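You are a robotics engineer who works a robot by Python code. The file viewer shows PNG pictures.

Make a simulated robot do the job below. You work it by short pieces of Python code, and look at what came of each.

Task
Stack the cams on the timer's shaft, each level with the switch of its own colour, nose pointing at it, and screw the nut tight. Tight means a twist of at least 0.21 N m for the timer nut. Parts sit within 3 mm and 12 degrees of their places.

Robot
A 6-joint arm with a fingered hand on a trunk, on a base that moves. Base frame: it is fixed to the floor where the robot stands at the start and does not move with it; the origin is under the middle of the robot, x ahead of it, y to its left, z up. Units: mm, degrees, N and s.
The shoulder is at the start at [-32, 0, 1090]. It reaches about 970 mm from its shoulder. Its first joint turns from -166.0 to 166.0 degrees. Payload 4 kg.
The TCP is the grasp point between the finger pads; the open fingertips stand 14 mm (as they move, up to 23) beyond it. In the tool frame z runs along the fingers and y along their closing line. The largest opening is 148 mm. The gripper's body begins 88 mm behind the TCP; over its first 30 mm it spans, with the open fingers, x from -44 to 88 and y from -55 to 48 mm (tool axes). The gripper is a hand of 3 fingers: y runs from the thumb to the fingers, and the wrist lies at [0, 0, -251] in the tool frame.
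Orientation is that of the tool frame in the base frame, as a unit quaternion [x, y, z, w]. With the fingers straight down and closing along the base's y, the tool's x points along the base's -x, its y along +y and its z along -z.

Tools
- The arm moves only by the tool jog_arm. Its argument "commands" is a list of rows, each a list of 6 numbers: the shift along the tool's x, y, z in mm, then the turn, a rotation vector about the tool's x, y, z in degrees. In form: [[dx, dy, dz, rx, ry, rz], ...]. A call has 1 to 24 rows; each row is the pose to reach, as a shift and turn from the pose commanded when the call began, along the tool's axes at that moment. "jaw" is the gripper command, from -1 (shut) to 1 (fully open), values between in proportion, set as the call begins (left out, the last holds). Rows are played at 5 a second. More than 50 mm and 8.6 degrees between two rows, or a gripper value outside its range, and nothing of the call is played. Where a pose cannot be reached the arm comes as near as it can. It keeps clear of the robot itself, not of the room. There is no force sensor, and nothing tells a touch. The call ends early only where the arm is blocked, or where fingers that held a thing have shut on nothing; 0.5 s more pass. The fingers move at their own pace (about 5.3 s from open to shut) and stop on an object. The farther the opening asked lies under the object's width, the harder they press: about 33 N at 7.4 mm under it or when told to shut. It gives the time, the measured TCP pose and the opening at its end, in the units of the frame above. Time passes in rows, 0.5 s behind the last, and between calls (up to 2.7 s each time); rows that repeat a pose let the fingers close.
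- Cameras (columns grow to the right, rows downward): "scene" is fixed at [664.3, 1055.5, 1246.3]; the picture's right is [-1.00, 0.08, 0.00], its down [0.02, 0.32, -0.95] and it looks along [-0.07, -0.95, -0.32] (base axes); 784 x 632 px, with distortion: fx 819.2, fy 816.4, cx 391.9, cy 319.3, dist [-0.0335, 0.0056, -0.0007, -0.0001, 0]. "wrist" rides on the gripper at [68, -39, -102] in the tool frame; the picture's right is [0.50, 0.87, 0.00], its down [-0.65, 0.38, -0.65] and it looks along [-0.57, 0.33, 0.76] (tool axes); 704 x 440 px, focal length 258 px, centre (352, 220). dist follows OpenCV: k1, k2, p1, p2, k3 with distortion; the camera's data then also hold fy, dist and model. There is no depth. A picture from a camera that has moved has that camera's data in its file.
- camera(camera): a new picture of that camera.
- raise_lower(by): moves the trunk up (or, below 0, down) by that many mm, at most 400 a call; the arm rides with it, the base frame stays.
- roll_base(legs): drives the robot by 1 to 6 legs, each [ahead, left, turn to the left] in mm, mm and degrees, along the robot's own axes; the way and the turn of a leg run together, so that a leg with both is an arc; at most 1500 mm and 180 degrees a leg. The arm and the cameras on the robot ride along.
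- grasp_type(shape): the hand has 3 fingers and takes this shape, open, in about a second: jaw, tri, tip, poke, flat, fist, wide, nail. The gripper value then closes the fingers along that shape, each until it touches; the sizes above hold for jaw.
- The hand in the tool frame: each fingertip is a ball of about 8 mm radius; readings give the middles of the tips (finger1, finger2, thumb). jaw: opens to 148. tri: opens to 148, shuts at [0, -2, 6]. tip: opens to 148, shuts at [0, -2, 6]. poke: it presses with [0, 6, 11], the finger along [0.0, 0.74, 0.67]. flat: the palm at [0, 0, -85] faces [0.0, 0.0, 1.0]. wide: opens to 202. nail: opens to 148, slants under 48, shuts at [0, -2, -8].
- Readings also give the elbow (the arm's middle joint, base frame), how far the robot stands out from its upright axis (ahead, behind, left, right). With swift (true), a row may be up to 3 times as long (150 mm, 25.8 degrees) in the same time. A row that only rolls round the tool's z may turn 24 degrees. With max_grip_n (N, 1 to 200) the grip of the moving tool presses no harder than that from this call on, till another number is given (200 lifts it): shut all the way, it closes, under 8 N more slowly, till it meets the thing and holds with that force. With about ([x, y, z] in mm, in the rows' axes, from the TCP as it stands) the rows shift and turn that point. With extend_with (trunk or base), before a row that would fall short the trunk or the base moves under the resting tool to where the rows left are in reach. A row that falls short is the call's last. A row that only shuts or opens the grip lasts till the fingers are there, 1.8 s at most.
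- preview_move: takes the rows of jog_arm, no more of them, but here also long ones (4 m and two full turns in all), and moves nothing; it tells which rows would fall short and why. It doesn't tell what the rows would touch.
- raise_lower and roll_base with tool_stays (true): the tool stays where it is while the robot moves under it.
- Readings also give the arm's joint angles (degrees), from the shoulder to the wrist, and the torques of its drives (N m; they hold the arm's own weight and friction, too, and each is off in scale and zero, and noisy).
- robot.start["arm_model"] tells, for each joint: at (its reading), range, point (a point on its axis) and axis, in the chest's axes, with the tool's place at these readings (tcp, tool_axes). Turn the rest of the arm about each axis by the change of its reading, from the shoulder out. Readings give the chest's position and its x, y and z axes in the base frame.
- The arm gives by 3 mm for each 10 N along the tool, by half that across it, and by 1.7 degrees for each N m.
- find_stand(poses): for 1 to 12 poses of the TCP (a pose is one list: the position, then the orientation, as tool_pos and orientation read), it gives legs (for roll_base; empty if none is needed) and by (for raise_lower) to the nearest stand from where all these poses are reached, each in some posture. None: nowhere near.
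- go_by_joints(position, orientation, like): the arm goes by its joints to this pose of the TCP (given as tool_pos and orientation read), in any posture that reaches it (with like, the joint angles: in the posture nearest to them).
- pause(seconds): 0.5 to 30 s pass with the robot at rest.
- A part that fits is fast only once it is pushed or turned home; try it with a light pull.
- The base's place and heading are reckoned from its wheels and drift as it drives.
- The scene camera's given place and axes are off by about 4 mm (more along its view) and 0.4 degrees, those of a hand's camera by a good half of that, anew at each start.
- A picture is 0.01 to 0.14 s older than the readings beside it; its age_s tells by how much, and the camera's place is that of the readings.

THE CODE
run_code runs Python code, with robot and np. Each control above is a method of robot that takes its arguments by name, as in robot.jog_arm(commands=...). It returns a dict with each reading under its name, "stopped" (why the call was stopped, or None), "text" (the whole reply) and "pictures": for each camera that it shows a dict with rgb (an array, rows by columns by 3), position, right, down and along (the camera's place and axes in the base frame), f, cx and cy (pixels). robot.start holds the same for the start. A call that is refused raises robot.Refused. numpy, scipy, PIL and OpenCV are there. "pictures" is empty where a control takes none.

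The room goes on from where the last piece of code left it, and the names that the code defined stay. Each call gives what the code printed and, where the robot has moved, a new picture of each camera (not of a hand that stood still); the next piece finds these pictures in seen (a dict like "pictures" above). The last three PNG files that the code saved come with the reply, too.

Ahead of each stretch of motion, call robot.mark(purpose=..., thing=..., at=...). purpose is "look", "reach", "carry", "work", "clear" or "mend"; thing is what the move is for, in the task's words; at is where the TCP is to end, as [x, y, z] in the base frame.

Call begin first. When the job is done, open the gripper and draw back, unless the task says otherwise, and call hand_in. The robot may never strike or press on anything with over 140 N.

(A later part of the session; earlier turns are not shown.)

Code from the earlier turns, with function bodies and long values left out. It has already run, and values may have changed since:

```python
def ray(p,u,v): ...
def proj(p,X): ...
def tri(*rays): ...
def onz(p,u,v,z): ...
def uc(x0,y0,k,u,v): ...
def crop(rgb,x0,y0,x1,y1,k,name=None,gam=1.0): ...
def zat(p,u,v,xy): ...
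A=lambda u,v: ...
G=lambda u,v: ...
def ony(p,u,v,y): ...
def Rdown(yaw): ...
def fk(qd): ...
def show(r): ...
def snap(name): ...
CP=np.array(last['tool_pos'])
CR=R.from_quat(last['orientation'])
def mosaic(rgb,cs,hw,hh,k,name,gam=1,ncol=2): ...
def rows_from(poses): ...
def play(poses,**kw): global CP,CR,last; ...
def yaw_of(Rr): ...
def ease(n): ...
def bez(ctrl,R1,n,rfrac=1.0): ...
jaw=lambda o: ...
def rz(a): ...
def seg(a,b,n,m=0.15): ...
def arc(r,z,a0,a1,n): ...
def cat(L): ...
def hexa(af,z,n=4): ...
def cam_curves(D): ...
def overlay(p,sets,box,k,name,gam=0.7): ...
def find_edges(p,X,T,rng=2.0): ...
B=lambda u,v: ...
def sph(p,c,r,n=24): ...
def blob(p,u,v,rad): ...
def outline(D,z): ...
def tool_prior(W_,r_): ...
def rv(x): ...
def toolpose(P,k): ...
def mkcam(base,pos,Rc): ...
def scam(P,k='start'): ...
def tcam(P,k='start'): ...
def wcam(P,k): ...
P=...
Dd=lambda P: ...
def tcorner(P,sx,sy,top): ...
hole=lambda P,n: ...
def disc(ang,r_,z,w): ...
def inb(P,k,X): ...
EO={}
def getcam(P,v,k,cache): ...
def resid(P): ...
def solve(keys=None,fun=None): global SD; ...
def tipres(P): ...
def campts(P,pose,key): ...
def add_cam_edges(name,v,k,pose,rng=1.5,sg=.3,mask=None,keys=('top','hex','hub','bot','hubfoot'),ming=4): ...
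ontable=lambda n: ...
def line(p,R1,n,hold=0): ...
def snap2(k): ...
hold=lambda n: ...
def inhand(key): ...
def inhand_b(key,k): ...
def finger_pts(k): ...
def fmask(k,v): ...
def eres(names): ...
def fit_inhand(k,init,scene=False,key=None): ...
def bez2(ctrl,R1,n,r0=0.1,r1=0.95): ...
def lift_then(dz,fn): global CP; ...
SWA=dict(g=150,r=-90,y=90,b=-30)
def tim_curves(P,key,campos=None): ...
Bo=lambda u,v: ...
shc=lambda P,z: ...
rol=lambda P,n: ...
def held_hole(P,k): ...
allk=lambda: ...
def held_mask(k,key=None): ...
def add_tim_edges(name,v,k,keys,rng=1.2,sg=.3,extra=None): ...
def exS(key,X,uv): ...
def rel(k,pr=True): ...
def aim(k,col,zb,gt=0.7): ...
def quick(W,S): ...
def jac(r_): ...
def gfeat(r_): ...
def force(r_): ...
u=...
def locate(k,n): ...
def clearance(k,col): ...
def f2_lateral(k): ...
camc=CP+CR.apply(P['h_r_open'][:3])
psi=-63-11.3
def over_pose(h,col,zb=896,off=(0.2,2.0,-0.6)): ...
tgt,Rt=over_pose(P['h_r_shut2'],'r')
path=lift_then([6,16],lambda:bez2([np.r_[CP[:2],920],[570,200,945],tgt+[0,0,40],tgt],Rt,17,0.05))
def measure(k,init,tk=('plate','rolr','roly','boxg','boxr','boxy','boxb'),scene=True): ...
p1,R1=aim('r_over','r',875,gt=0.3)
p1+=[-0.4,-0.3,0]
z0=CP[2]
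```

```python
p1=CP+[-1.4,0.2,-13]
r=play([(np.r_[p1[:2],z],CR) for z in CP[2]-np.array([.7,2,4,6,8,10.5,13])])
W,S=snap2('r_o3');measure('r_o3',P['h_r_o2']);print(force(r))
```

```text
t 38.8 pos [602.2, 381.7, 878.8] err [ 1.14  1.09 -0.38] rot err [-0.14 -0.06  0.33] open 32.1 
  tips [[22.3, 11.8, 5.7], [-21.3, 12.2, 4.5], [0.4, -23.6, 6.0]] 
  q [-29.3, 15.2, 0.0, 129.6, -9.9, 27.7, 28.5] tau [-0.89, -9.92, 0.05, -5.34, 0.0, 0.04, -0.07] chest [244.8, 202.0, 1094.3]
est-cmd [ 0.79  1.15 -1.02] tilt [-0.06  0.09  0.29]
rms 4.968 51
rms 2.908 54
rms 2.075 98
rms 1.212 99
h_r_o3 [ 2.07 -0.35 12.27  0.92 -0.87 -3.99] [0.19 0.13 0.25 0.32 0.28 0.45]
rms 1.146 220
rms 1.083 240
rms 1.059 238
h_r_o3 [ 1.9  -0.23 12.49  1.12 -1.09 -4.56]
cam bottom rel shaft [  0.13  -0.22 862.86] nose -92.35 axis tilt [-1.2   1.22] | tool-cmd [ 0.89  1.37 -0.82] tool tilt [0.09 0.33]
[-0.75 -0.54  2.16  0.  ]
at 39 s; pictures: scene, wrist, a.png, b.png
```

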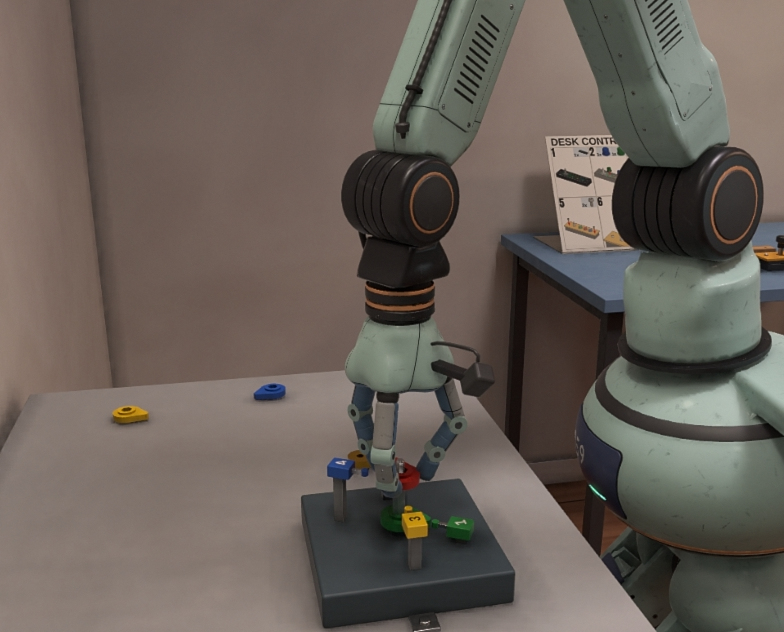

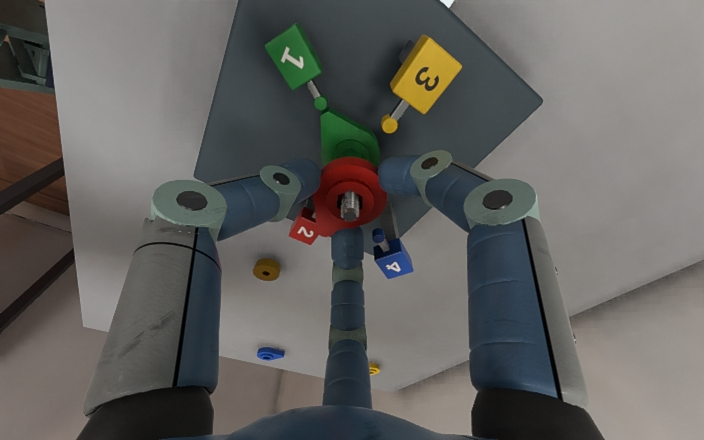

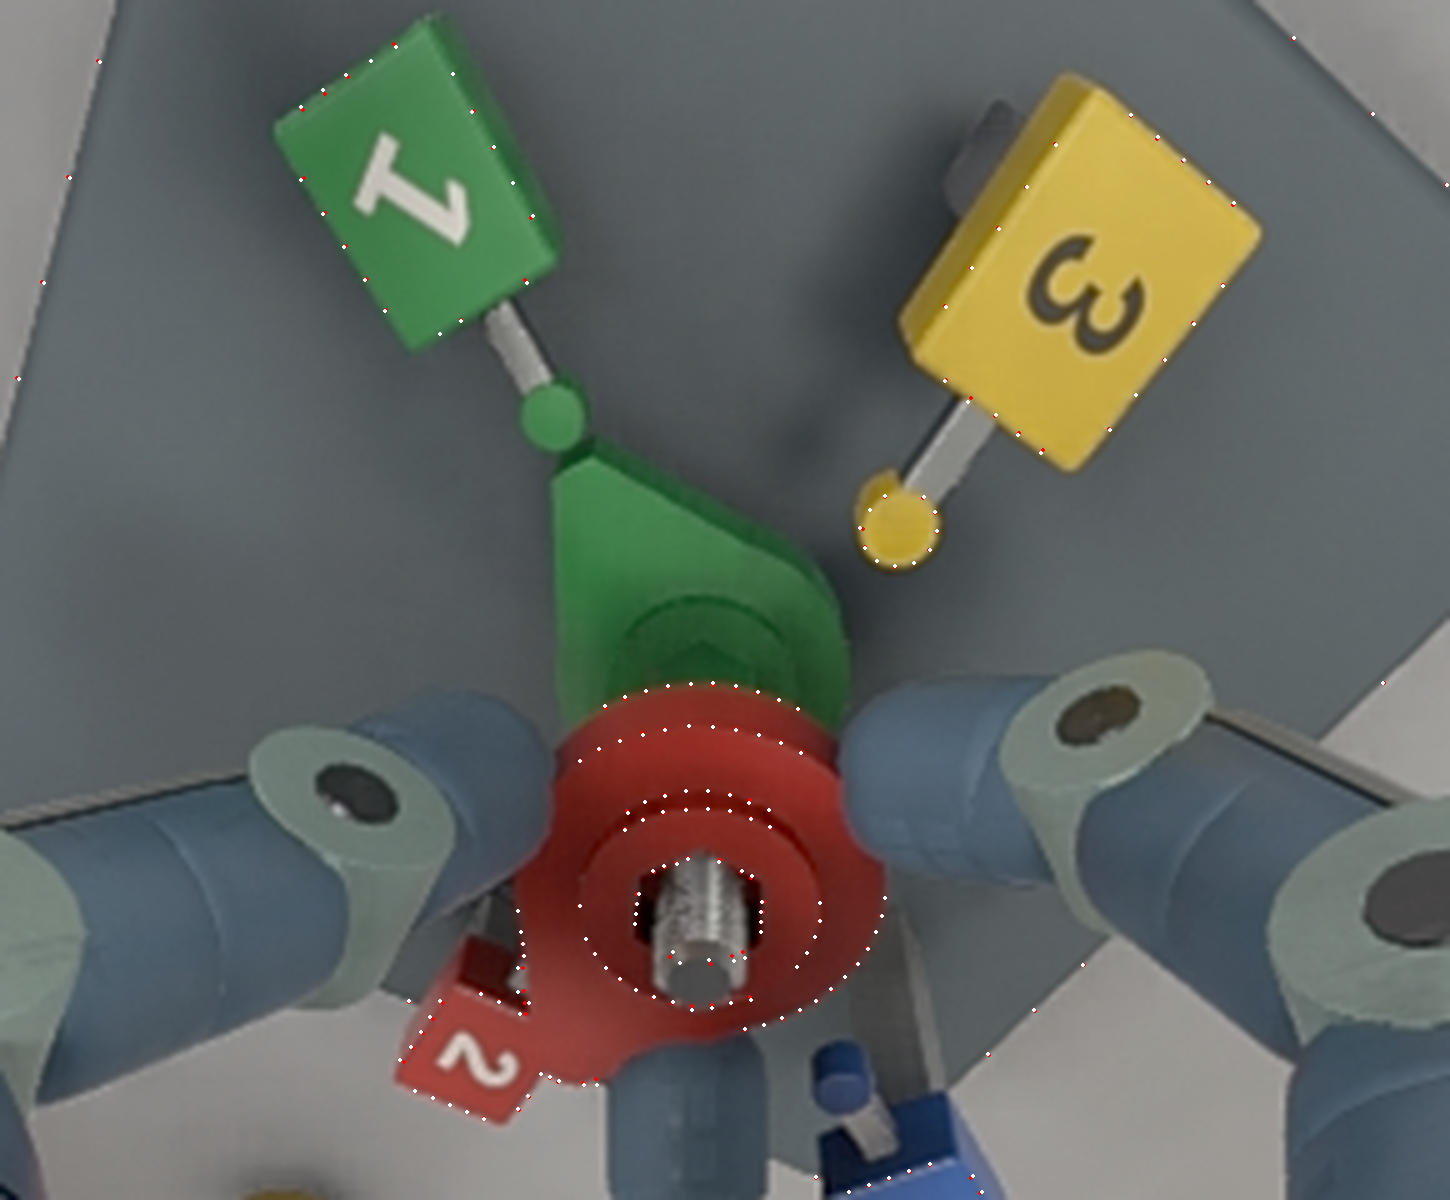

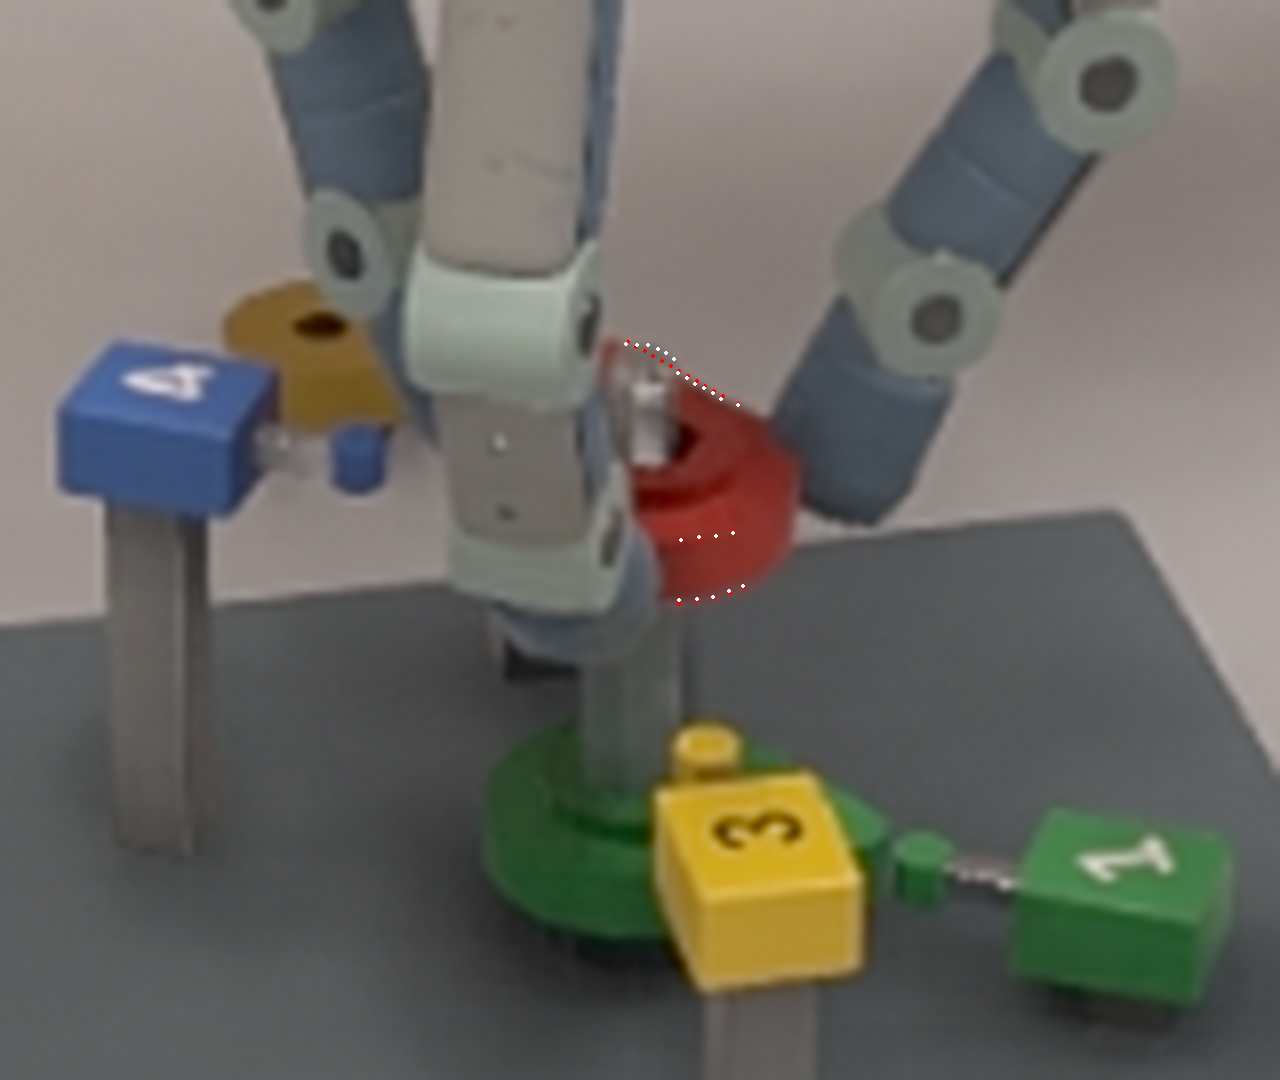

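```python
p1=CP+[-0.2,0.1,-31.5]
robot.mark(purpose='carry',thing='red cam',at=p1.round(1).tolist())
r=play([(np.r_[p1[:2],z],CR) for z in CP[2]-np.array([2.5,7,12,17,22,26,29,30.5,31.5])])
W,S=snap2('r_o4');quick(W,S);print(force(r),CP)
```

```text
t 41.1 pos [601.9, 382.4, 848.8] err [1.04 1.69 1.12] rot err [-0.14 -0.06  0.33] open 33.2 
  tips [[22.3, 11.8, 5.7], [-21.3, 12.2, 4.5], [0.0, -22.6, 5.8]] 
  q [-29.0, 19.6, 0.0, 130.0, -11.6, 22.8, 30.1] tau [-0.57, -9.38, 0.01, -4.29, -0.1, 0.02, -0.05] chest [244.7, 202.0, 1094.3]
est-cmd [0.75 1.26 0.35] tilt [-0.07  0.01  0.25]
[-0.04 -1.25 -0.85 -0.01] [600.86 380.71 847.68]
at 41 s; pictures: scene, wrist, a.png, b.png
```

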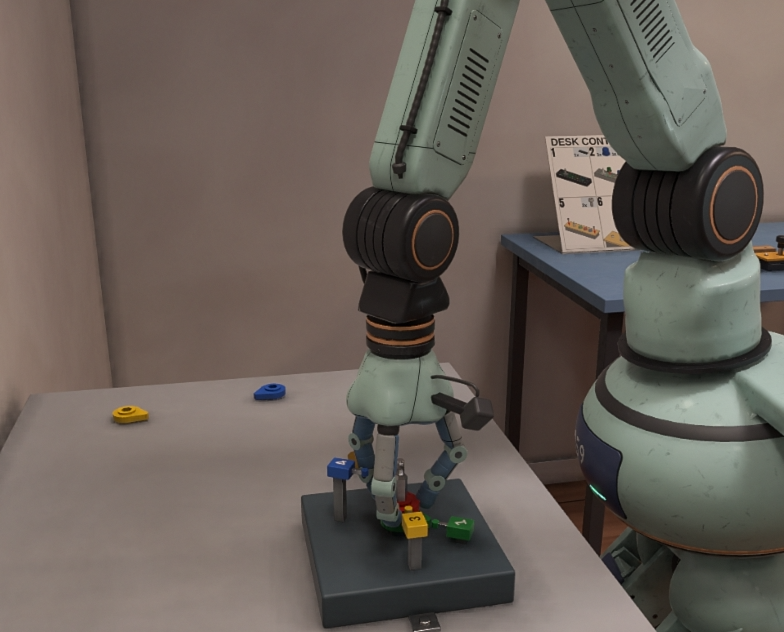

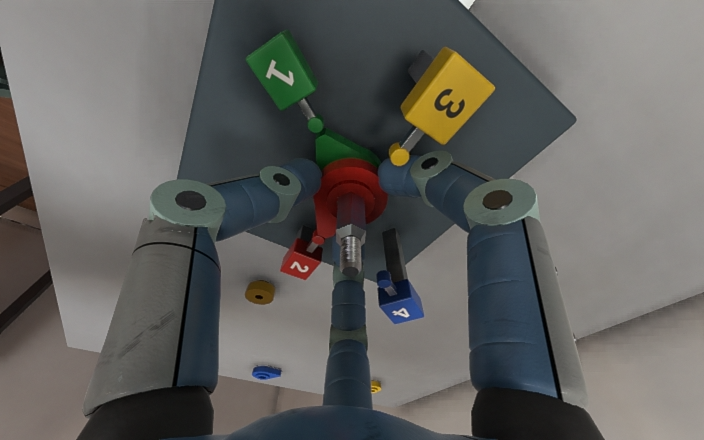

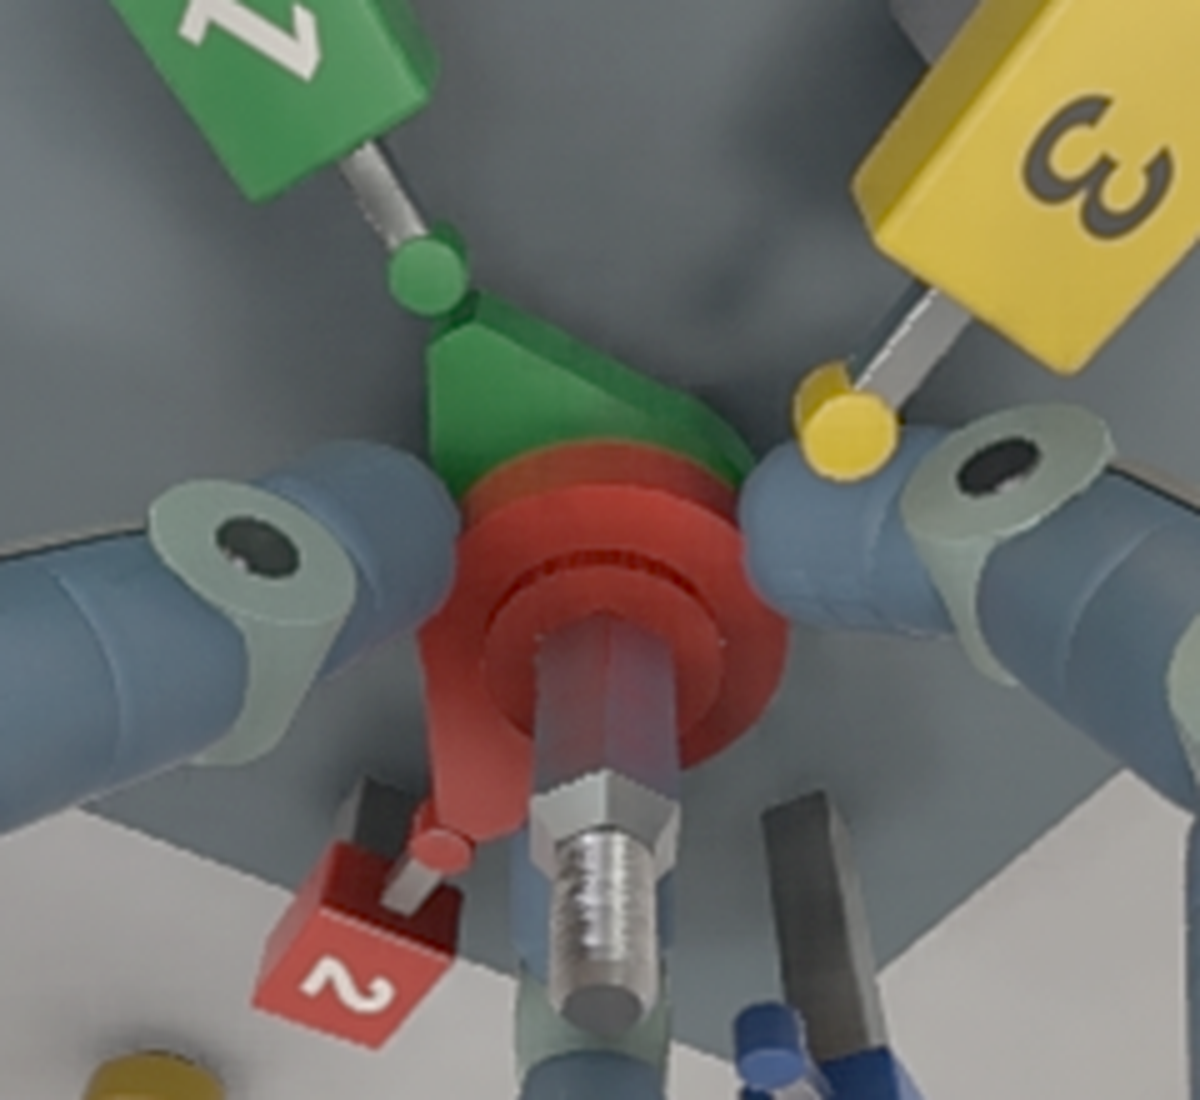

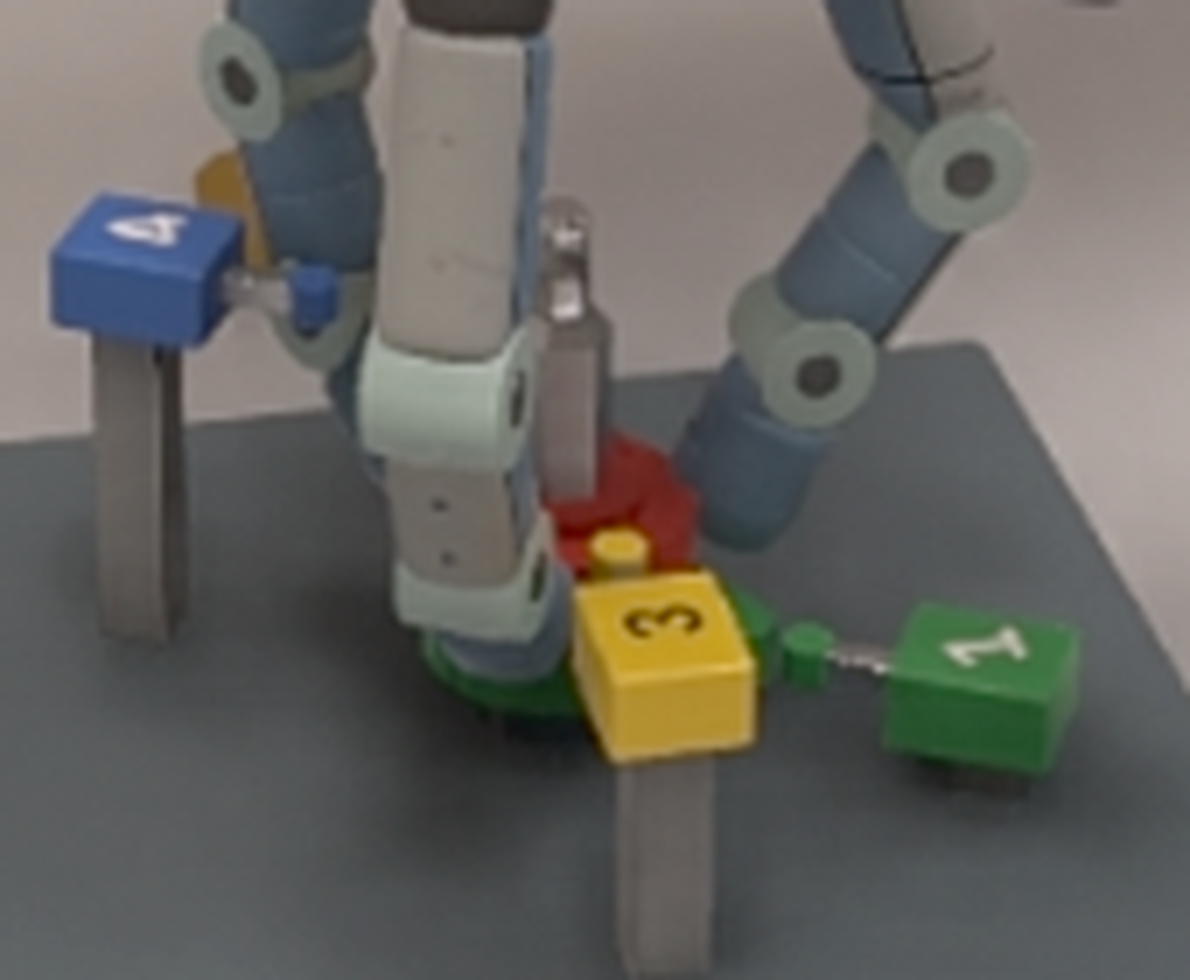

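```python
robot.mark(purpose='clear',thing='red cam',at=[601,381,906])
r=play(hold(2),jaw=jaw(47))
print(P['y'])
if r['opening']>43:
    psi=P['y'][2]-210
    tgt=np.r_[P['y'][:2],826]
    r=play([(CP+[0.3,0,d],CR) for d in (5,15,30,45,59)])
    W,S=snap2('r_up')
    robot.mark(purpose='reach',thing='yellow cam',at=tgt.round(1).tolist())
    path=bez2([CP+[5,-5,45],[790,190,930],tgt+[0,0,80],tgt],Rdown(psi),17,0.15)
    print(robot.preview_move(commands=rows_from(path))['text'])
    r=play(path,jaw=jaw(54))
    W,S=snap2('y_hover');crop(S['rgb'],320,430,490,570,7,'b.png',0.7)
    off=locate('y_hover','y')
```

```text
t 42.2 pos [601.0, 382.5, 847.3] err [ 0.14  1.79 -0.38] rot err [-0.14 -0.06  0.33] open 47.3 
  tips [[27.0, 14.9, 6.3], [-27.1, 15.5, 6.2], [0.7, -31.7, 5.5]] 
  q [-29.0, 19.8, 0.0, 130.0, -11.8, 22.7, 30.3] tau [-0.9, -10.36, 0.31, -4.67, 0.02, -0.07, -0.09] chest [244.8, 202.0, 1094.3]
[932.11  38.96 165.64]
t 43.7 pos [603.1, 381.8, 905.0] err [ 1.94  1.09 -1.68] rot err [-0.    0.28 -0.25] open 47.3 
  tips [[27.0, 14.9, 6.3], [-27.1, 15.5, 6.2], [0.7, -31.7, 5.5]] 
  q [-29.6, 11.5, 0.0, 128.6, -8.1, 32.5, 27.3] tau [-1.04, -9.69, -0.16, -5.37, -0.01, -0.11, -0.08] chest [244.9, 202.1, 1094.3]
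est-cmd [ 1.34  2.   -1.33] tilt [ 0.09  0.4  -0.24]
every row is in reach
fingertips at the last pose, as now bent (base frame): [[923.0, 69.0, 819.0], [963.0, 32.0, 819.0], [910.0, 16.0, 819.0]]
t 47.5 pos [932.8, 38.7, 824.4] err [ 0.69 -0.26 -1.6 ] rot err [ 0.04  0.11 -0.31] open 54.1 
  tips [[30.5, 17.6, 6.0], [-30.9, 17.8, 6.1], [-0.2, -35.6, 6.2]] 
  q [14.4, 57.2, 0.0, 52.8, 2.7, 61.2, -60.6] tau [1.78, -18.52, 0.05, -8.6, -0.02, -0.15, -0.05] chest [244.7, 201.9, 1094.3]
est-cmd [ 0.15 -0.21 -3.15] tilt [ 0.12  0.11 -0.26]
rms 0.538 119
rms 0.558 119
rms 0.511 155
y [932.15  38.92 165.56] [0.2  0.23 0.92] tool-cmd [-0.07 -0.41 -4.19] rot [ 0.16 -0.01 -0.26]
at 48 s; pictures: scene, wrist, b.png, a.png
```

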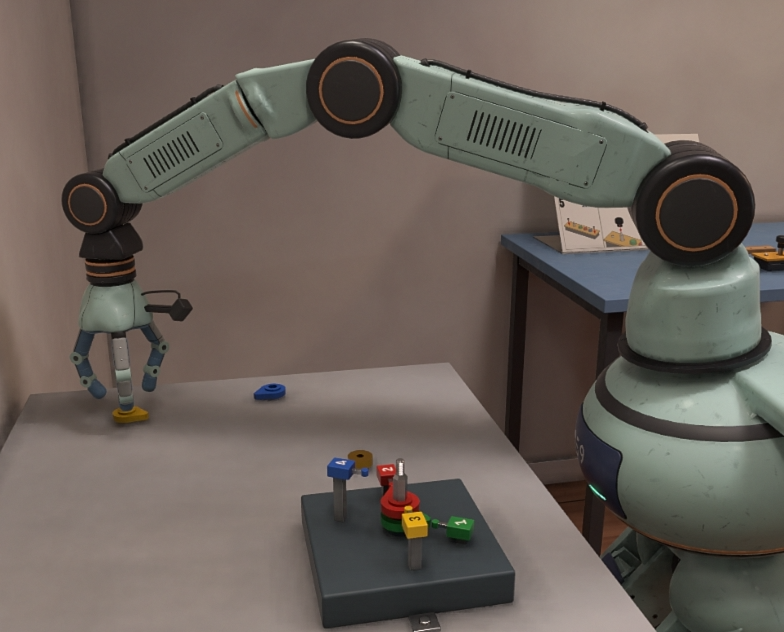

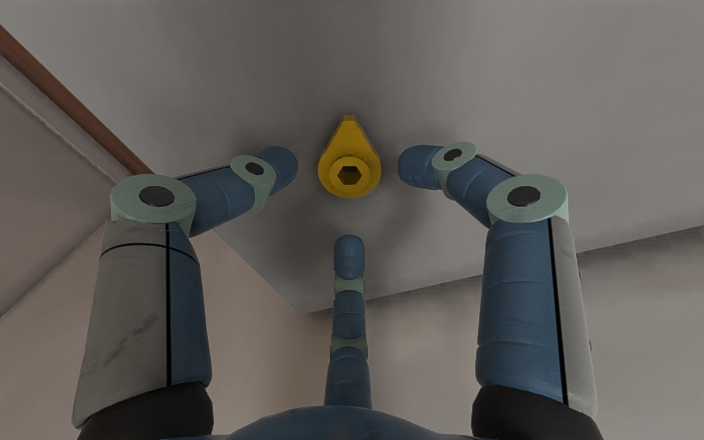

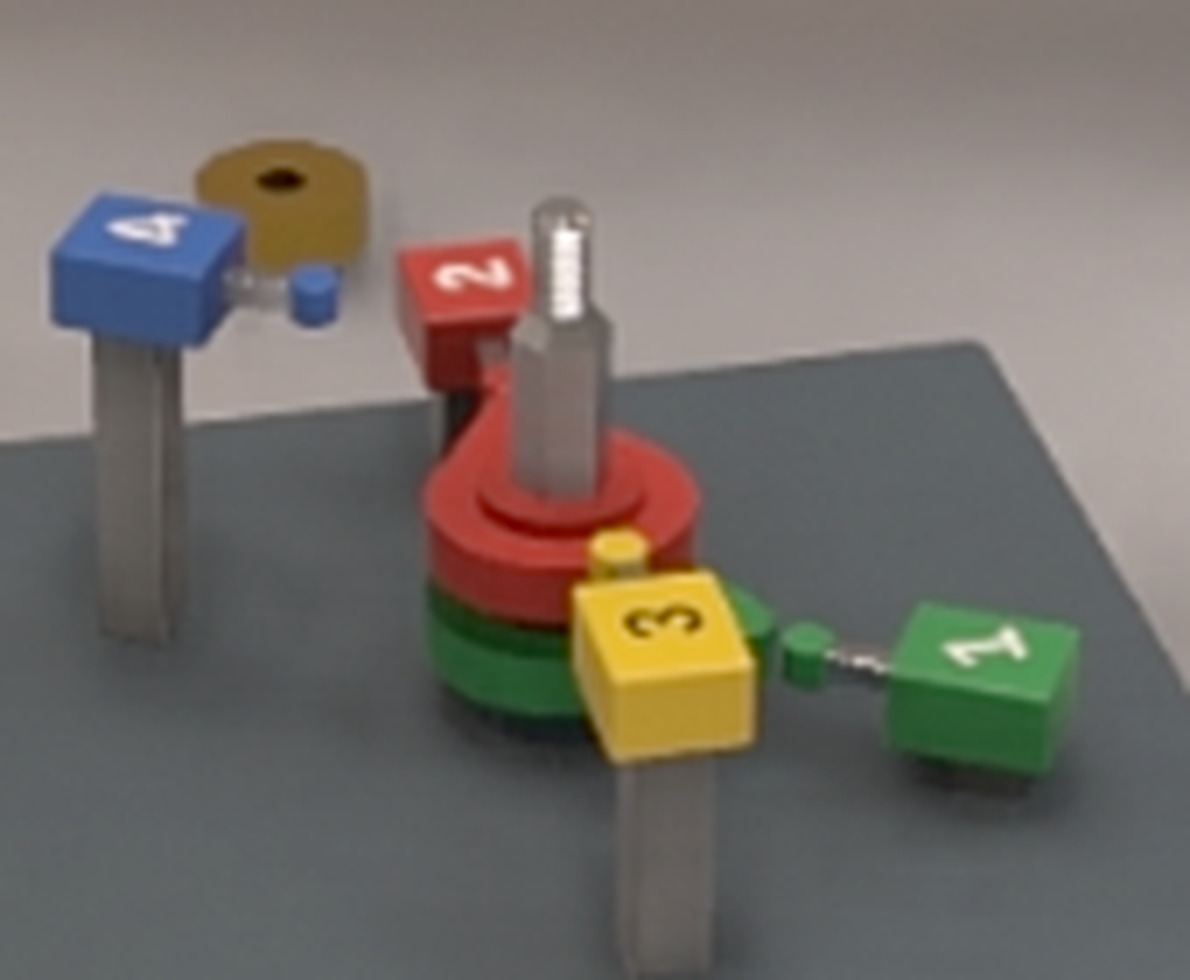

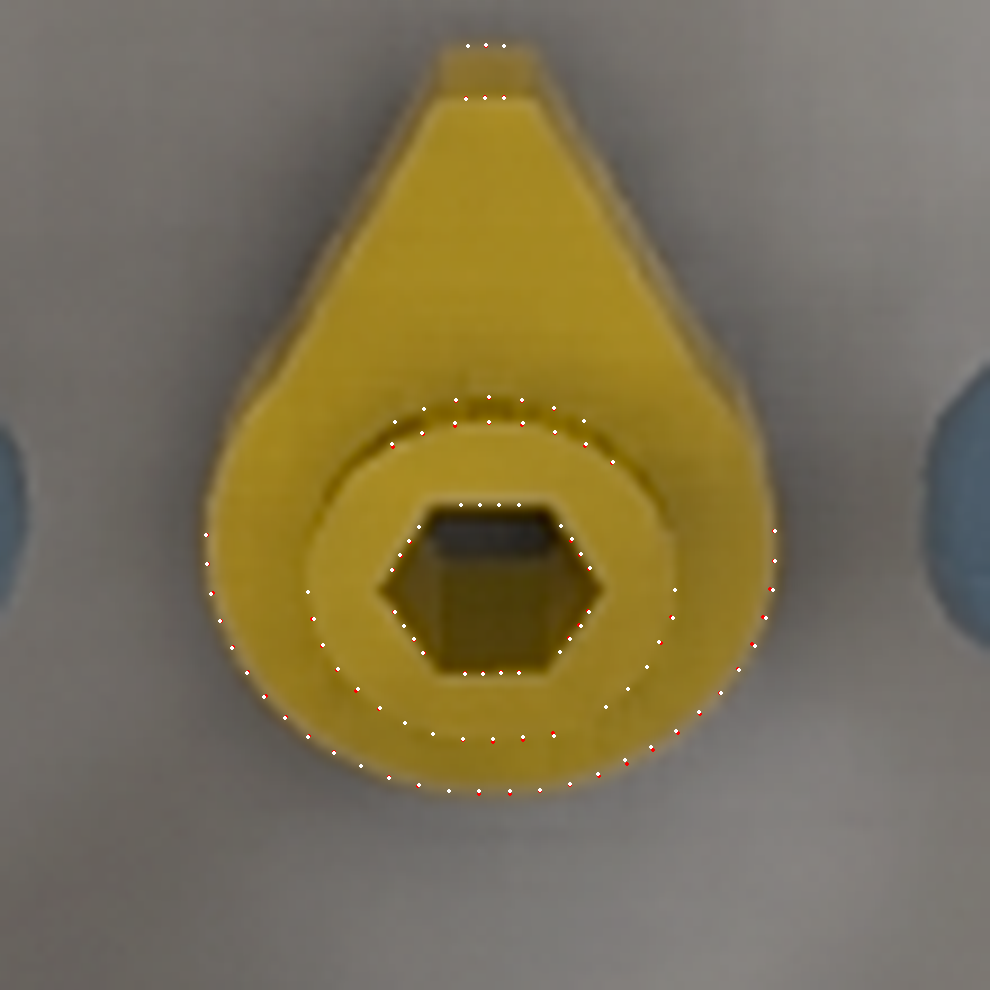

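```python
tgt=np.r_[P['y'][:2]-off[:2],797.7]
robot.mark(purpose='reach',thing='yellow cam',at=tgt.round(1).tolist())
r=play(line(tgt,CR,4),jaw=jaw(46))
r=play(hold(2),jaw=-1,max_grip_n=12)
W,S=snap2('y_shut')
FACE=.35
def add_cam_edges(name,v,k,pose,rng=1.5,sg=.3,mask=None,keys=('top','hex','hub','bot','hubfoot'),ming=4):
    c=dict(S=scam,W=wcam,T=tcam)[v](P,k);o,M=pose(P);sets=[]
    for key in keys:
        X,T=campts(P,pose,key);uv,n,g=find_edges(c,X,T,rng if key in('top','hex') else min(rng,.8));ok=g>ming
        nrm=np.cross(T,M[:,2]);d=c['position']-X;d-=np.outer(d@M[:,2],M[:,2]);face=(nrm*d).sum(1)/np.linalg.norm(d,axis=1)
        if key in('bot','hubfoot'): ok&=face>.7
        if key=='hub' and v=='S': ok&=face>.7
        if key=='hub' and v!='S': ok&=(face>.7)|(face<0)
        if key=='top': ok&=(face>FACE)|(face<-.05)
        if mask is not None: ok&=mask(key,X,proj(c,X))
        EO.pop(name+key,None)
        if ok.any(): EO[name+key]=(v,k,lambda P,key=key,ok=ok:campts(P,pose,key)[0][ok],uv[ok],n[ok],sg*(1 if key in('top','hex') else 2))
        sets+=[(proj(c,X[ok]),'red'),(uv[ok],'white')] if ok.any() else []
    return c,sets
fit_inhand('y_shut',[0,0,12.7,0,0,210]);print(clearance('y_shut','y'))
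```

```text
t 48.7 pos [931.8, 39.3, 797.1] err [-0.42 -0.04 -0.6 ] rot err [ 0.04  0.11 -0.31] open 46.9 
  tips [[26.9, 16.0, 5.4], [-26.0, 14.6, 5.4], [-0.3, -30.6, 4.7]] 
  q [14.1, 59.7, 0.0, 52.2, 2.7, 59.3, -60.4] tau [1.89, -18.2, 0.06, -8.15, 0.0, -0.17, -0.07] chest [244.8, 202.0, 1094.3]
t 50.1 pos [931.7, 39.3, 797.2] err [-0.52 -0.04 -0.5 ] rot err [ 0.04  0.11 -0.31] open 32.5 
  tips [[21.2, 10.6, 4.6], [-20.3, 11.7, 5.1], [0.2, -22.1, 5.2]] 
  q [14.1, 59.7, 0.0, 52.3, 2.7, 59.2, -60.4] tau [1.98, -17.79, 0.07, -8.84, 0.02, -0.07, -0.06] chest [244.8, 202.0, 1094.3]
est-cmd [ 0.42  0.9  -1.49] tilt [ 0.08  0.13 -0.3 ]
rms 1.391 64
rms 1.35 63
rms 0.482 98
rms 0.48 98
h_y_shut [  0.36   0.54  13.39  -0.08  -0.62 211.92] [0.21 0.12 0.24 0.32 0.36 0.15]
{'g': (np.float64(21.2), np.float64(26.6)), 'r': (np.float64(7.8), np.float64(16.5)), 'y': (np.float64(17.5), np.float64(26.9)), 'b': (np.float64(19.3), np.float64(27.8))}
at 50 s; pictures: scene, wrist, a.png
```

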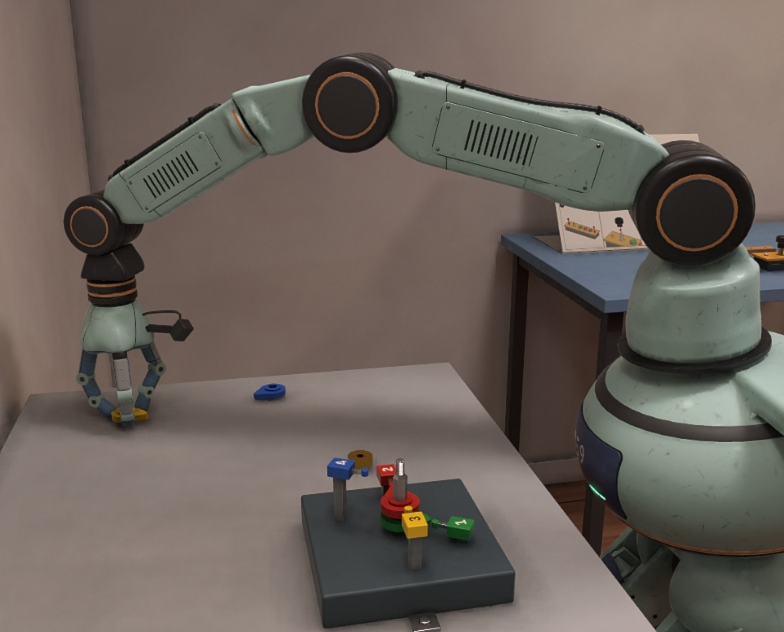

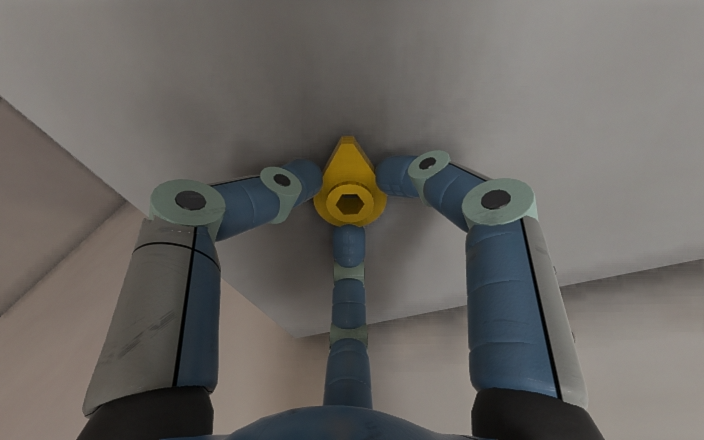

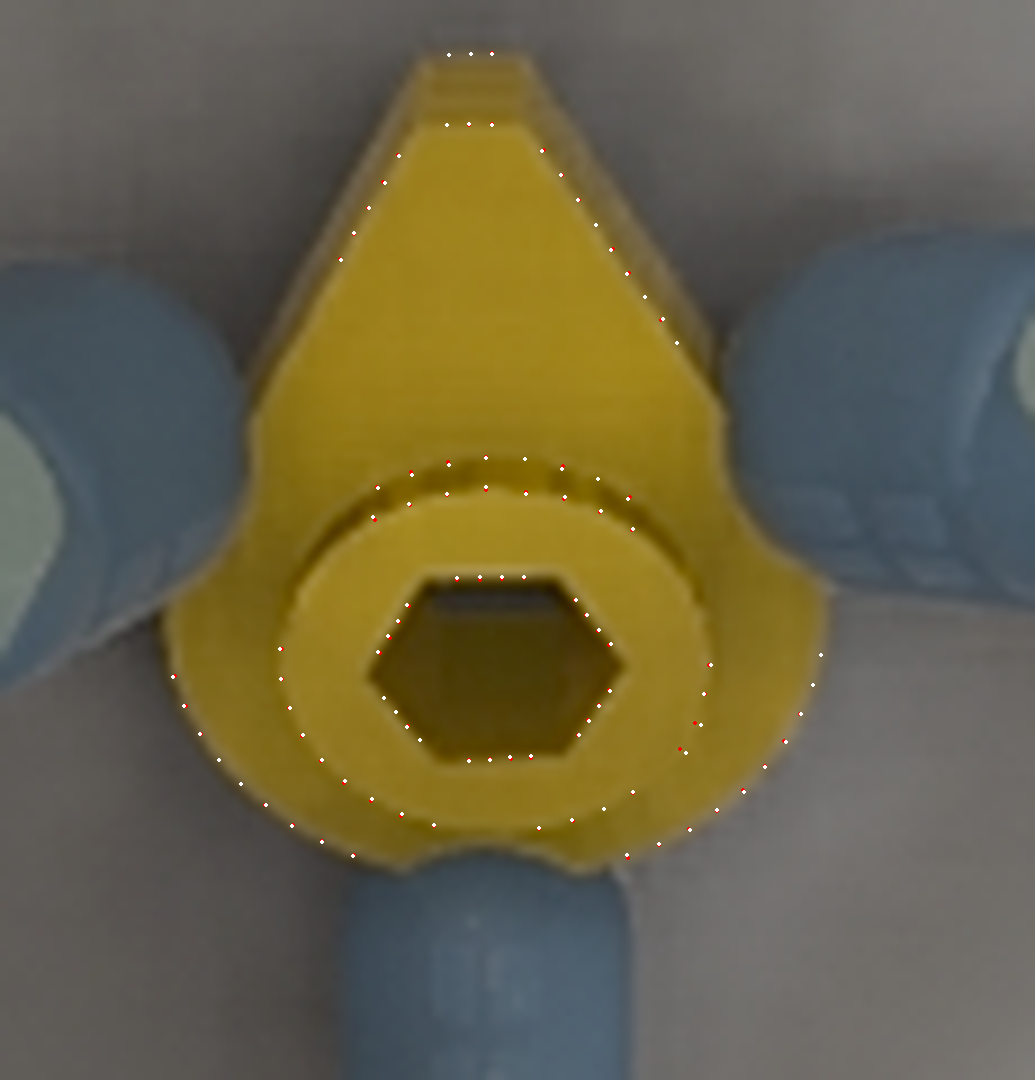

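```python
tgt,Rt=over_pose(P['h_y_shut'],'y',off=(0.5,1.6,-1));print(tgt,yaw_of(Rt))
robot.mark(purpose='carry',thing='yellow cam',at=tgt.round(1).tolist())
path=lift_then([6,16],lambda:bez2([np.r_[CP[:2],910],[750,220,945],tgt+[0,0,45],tgt+[0,0,4]],Rt,18,0.05))+[(tgt,Rt)]
r=play(path)
W,S=snap2('y_over')
measure('y_over',P['h_y_shut'],tk=('plate','roly','boxg','boxr','boxy','boxb'))
```

```text
[600.18 382.2  913.39] -114.57964020477225
t 54.7 pos [598.4, 383.3, 912.1] err [-1.78  1.1  -1.29] rot err [-0.16  0.03  0.08] open 32.0 
  tips [[21.0, 11.6, 5.5], [-20.3, 11.7, 5.1], [-0.4, -21.9, 5.1]] 
  q [-30.2, 10.6, 0.0, 128.7, -8.7, 33.2, 62.0] tau [-0.85, -8.76, 0.04, -6.51, 0.08, -0.29, -0.09] chest [244.7, 201.9, 1094.3]
est-cmd [-0.65  1.52 -2.03] tilt [-0.15  0.05  0.05]
rms 4.554 59
rms 1.543 57
rms 0.771 92
rms 0.799 92
h_y_over [  0.51   0.63  13.18   0.19  -0.07 211.78] [0.23 0.14 0.28 0.33 0.38 0.19]
rms 0.724 178
rms 0.699 203
rms 0.639 201
h_y_over [  0.48   0.67  13.23   0.28  -0.06 211.73]
cam bottom rel shaft [ -0.44  -0.29 895.51] nose 89.89 axis tilt [-0.01  0.43] | tool-cmd [-0.05  1.34 -1.65] tool tilt [0.23 0.26]
at 55 s; pictures: scene, wrist, a.png, b.png
```

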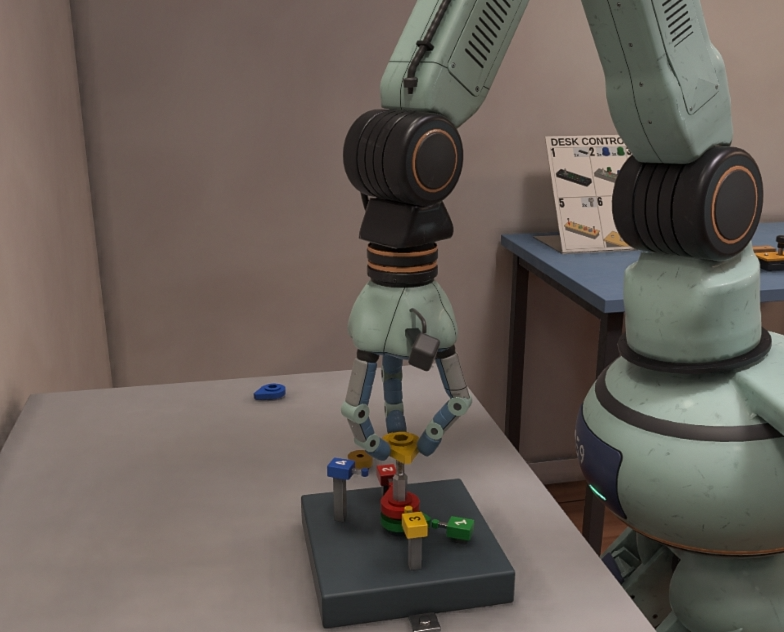

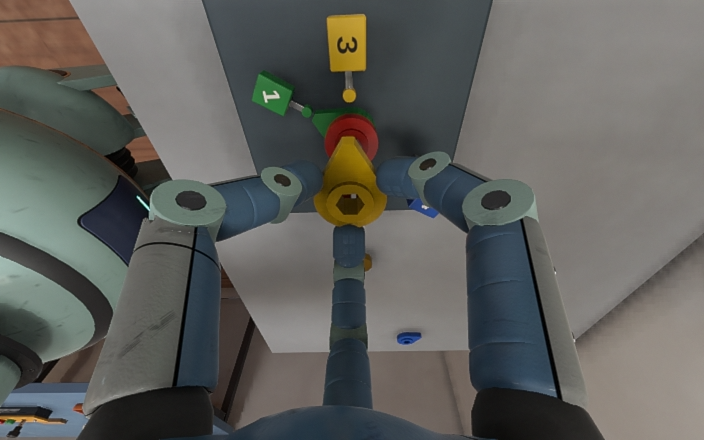

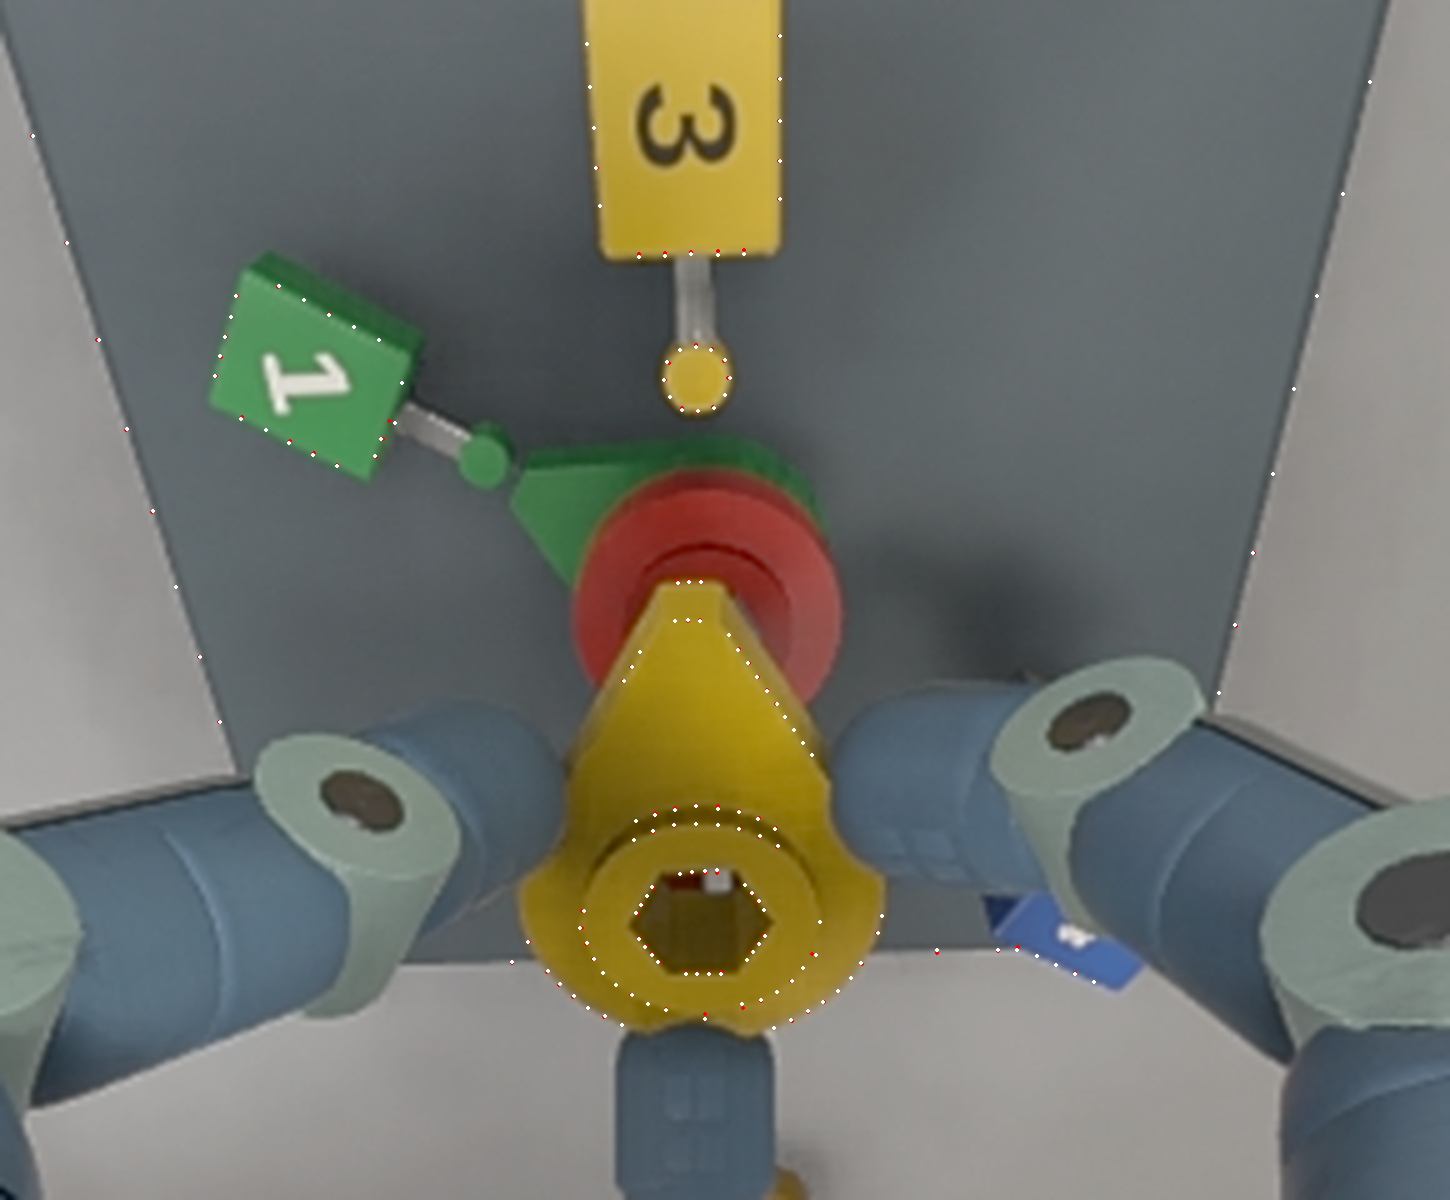

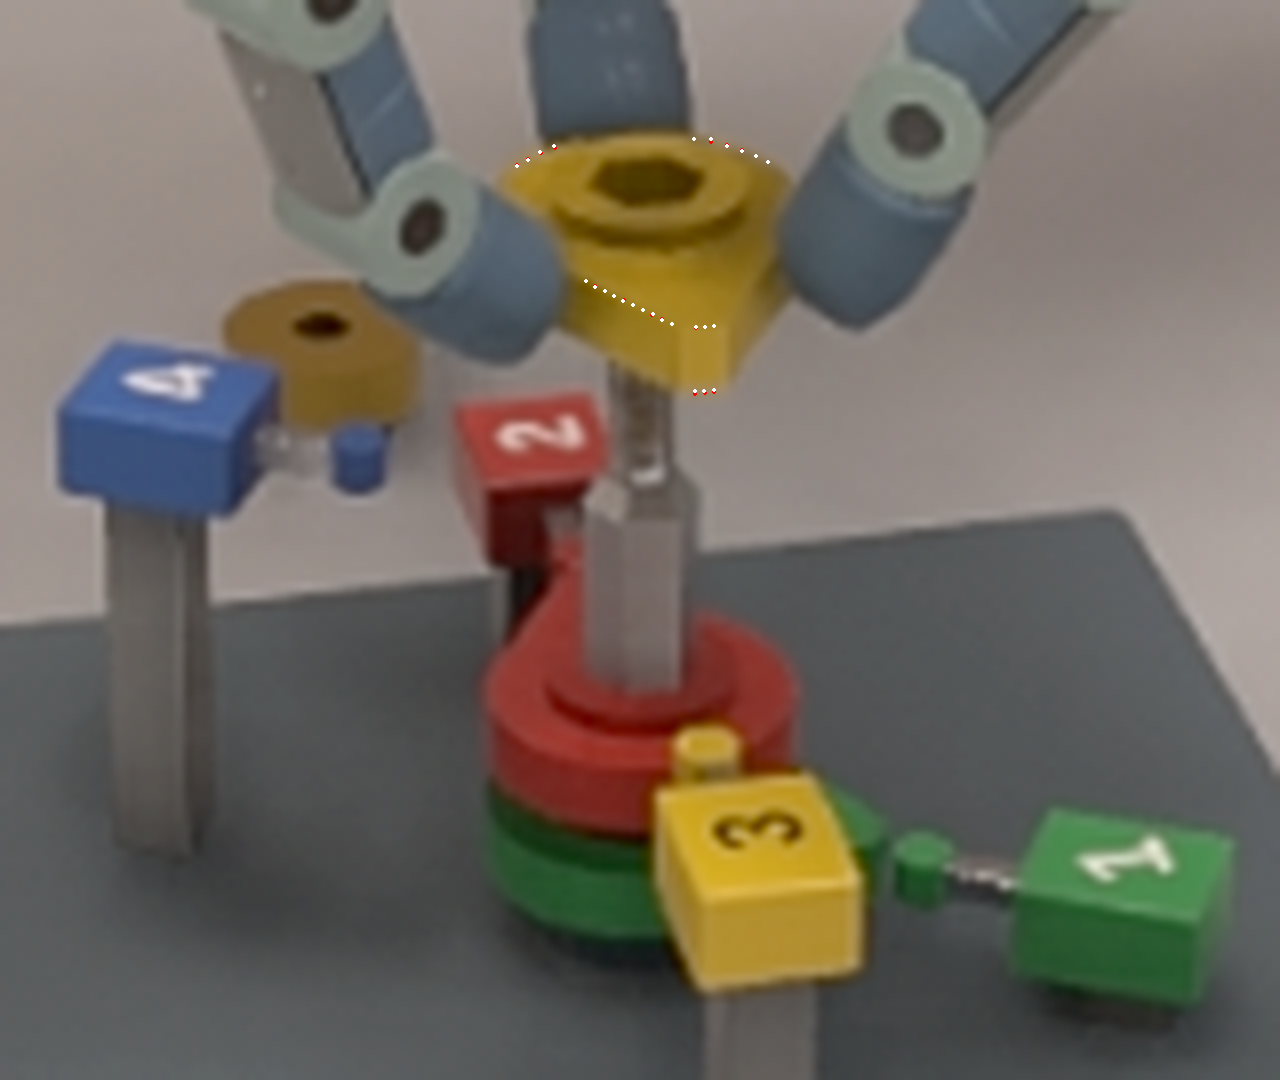

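```python
p1=CP+[-0.2,0.1,-34]
robot.mark(purpose='carry',thing='yellow cam',at=[600,382.3,862.3])
r=play([(np.r_[p1[:2],z],CR) for z in CP[2]-np.array([3,7,12,17,21,24,26.5,29,31.5,34])])
W,S=snap2('y_o2');measure('y_o2',P['h_y_over'],tk=('plate','roly','boxg','boxr','boxy','boxb'));print(force(r))
```

```text
t 57.1 pos [600.5, 381.4, 878.1] err [ 0.52 -0.9  -1.29] rot err [-0.06  0.1   0.08] open 32.0 
  tips [[21.0, 11.6, 5.5], [-20.3, 11.7, 5.1], [0.1, -22.8, 5.5]] 
  q [-29.6, 15.1, 0.0, 129.7, -9.9, 27.6, 62.9] tau [0.99, -8.95, 0.06, -4.21, -0.11, 0.28, -0.04] chest [244.8, 202.3, 1094.3]
est-cmd [ 0.34 -0.03 -1.21] tilt [-0.04  0.08  0.1 ]
rms 6.974 53
rms 5.699 54
rms 2.085 86
rms 1.958 88
h_y_o2 [  2.28  -0.46  11.02  -0.44   1.4  207.22] [0.26 0.16 0.32 0.35 0.4  0.23]
rms 1.411 179
rms 1.543 219
rms 1.391 211
h_y_o2 [  1.3    0.21  12.36   1.06   0.58 208.42]
cam bottom rel shaft [ -0.01   0.34 862.72] nose 86.59 axis tilt [-1.16  0.13] | tool-cmd [ 0.55  0.9  -1.31] tool tilt [0.04 0.22]
[-0.5  -2.48 -0.73 -0.04]
at 57 s; pictures: scene, wrist, a.png, b.png
```

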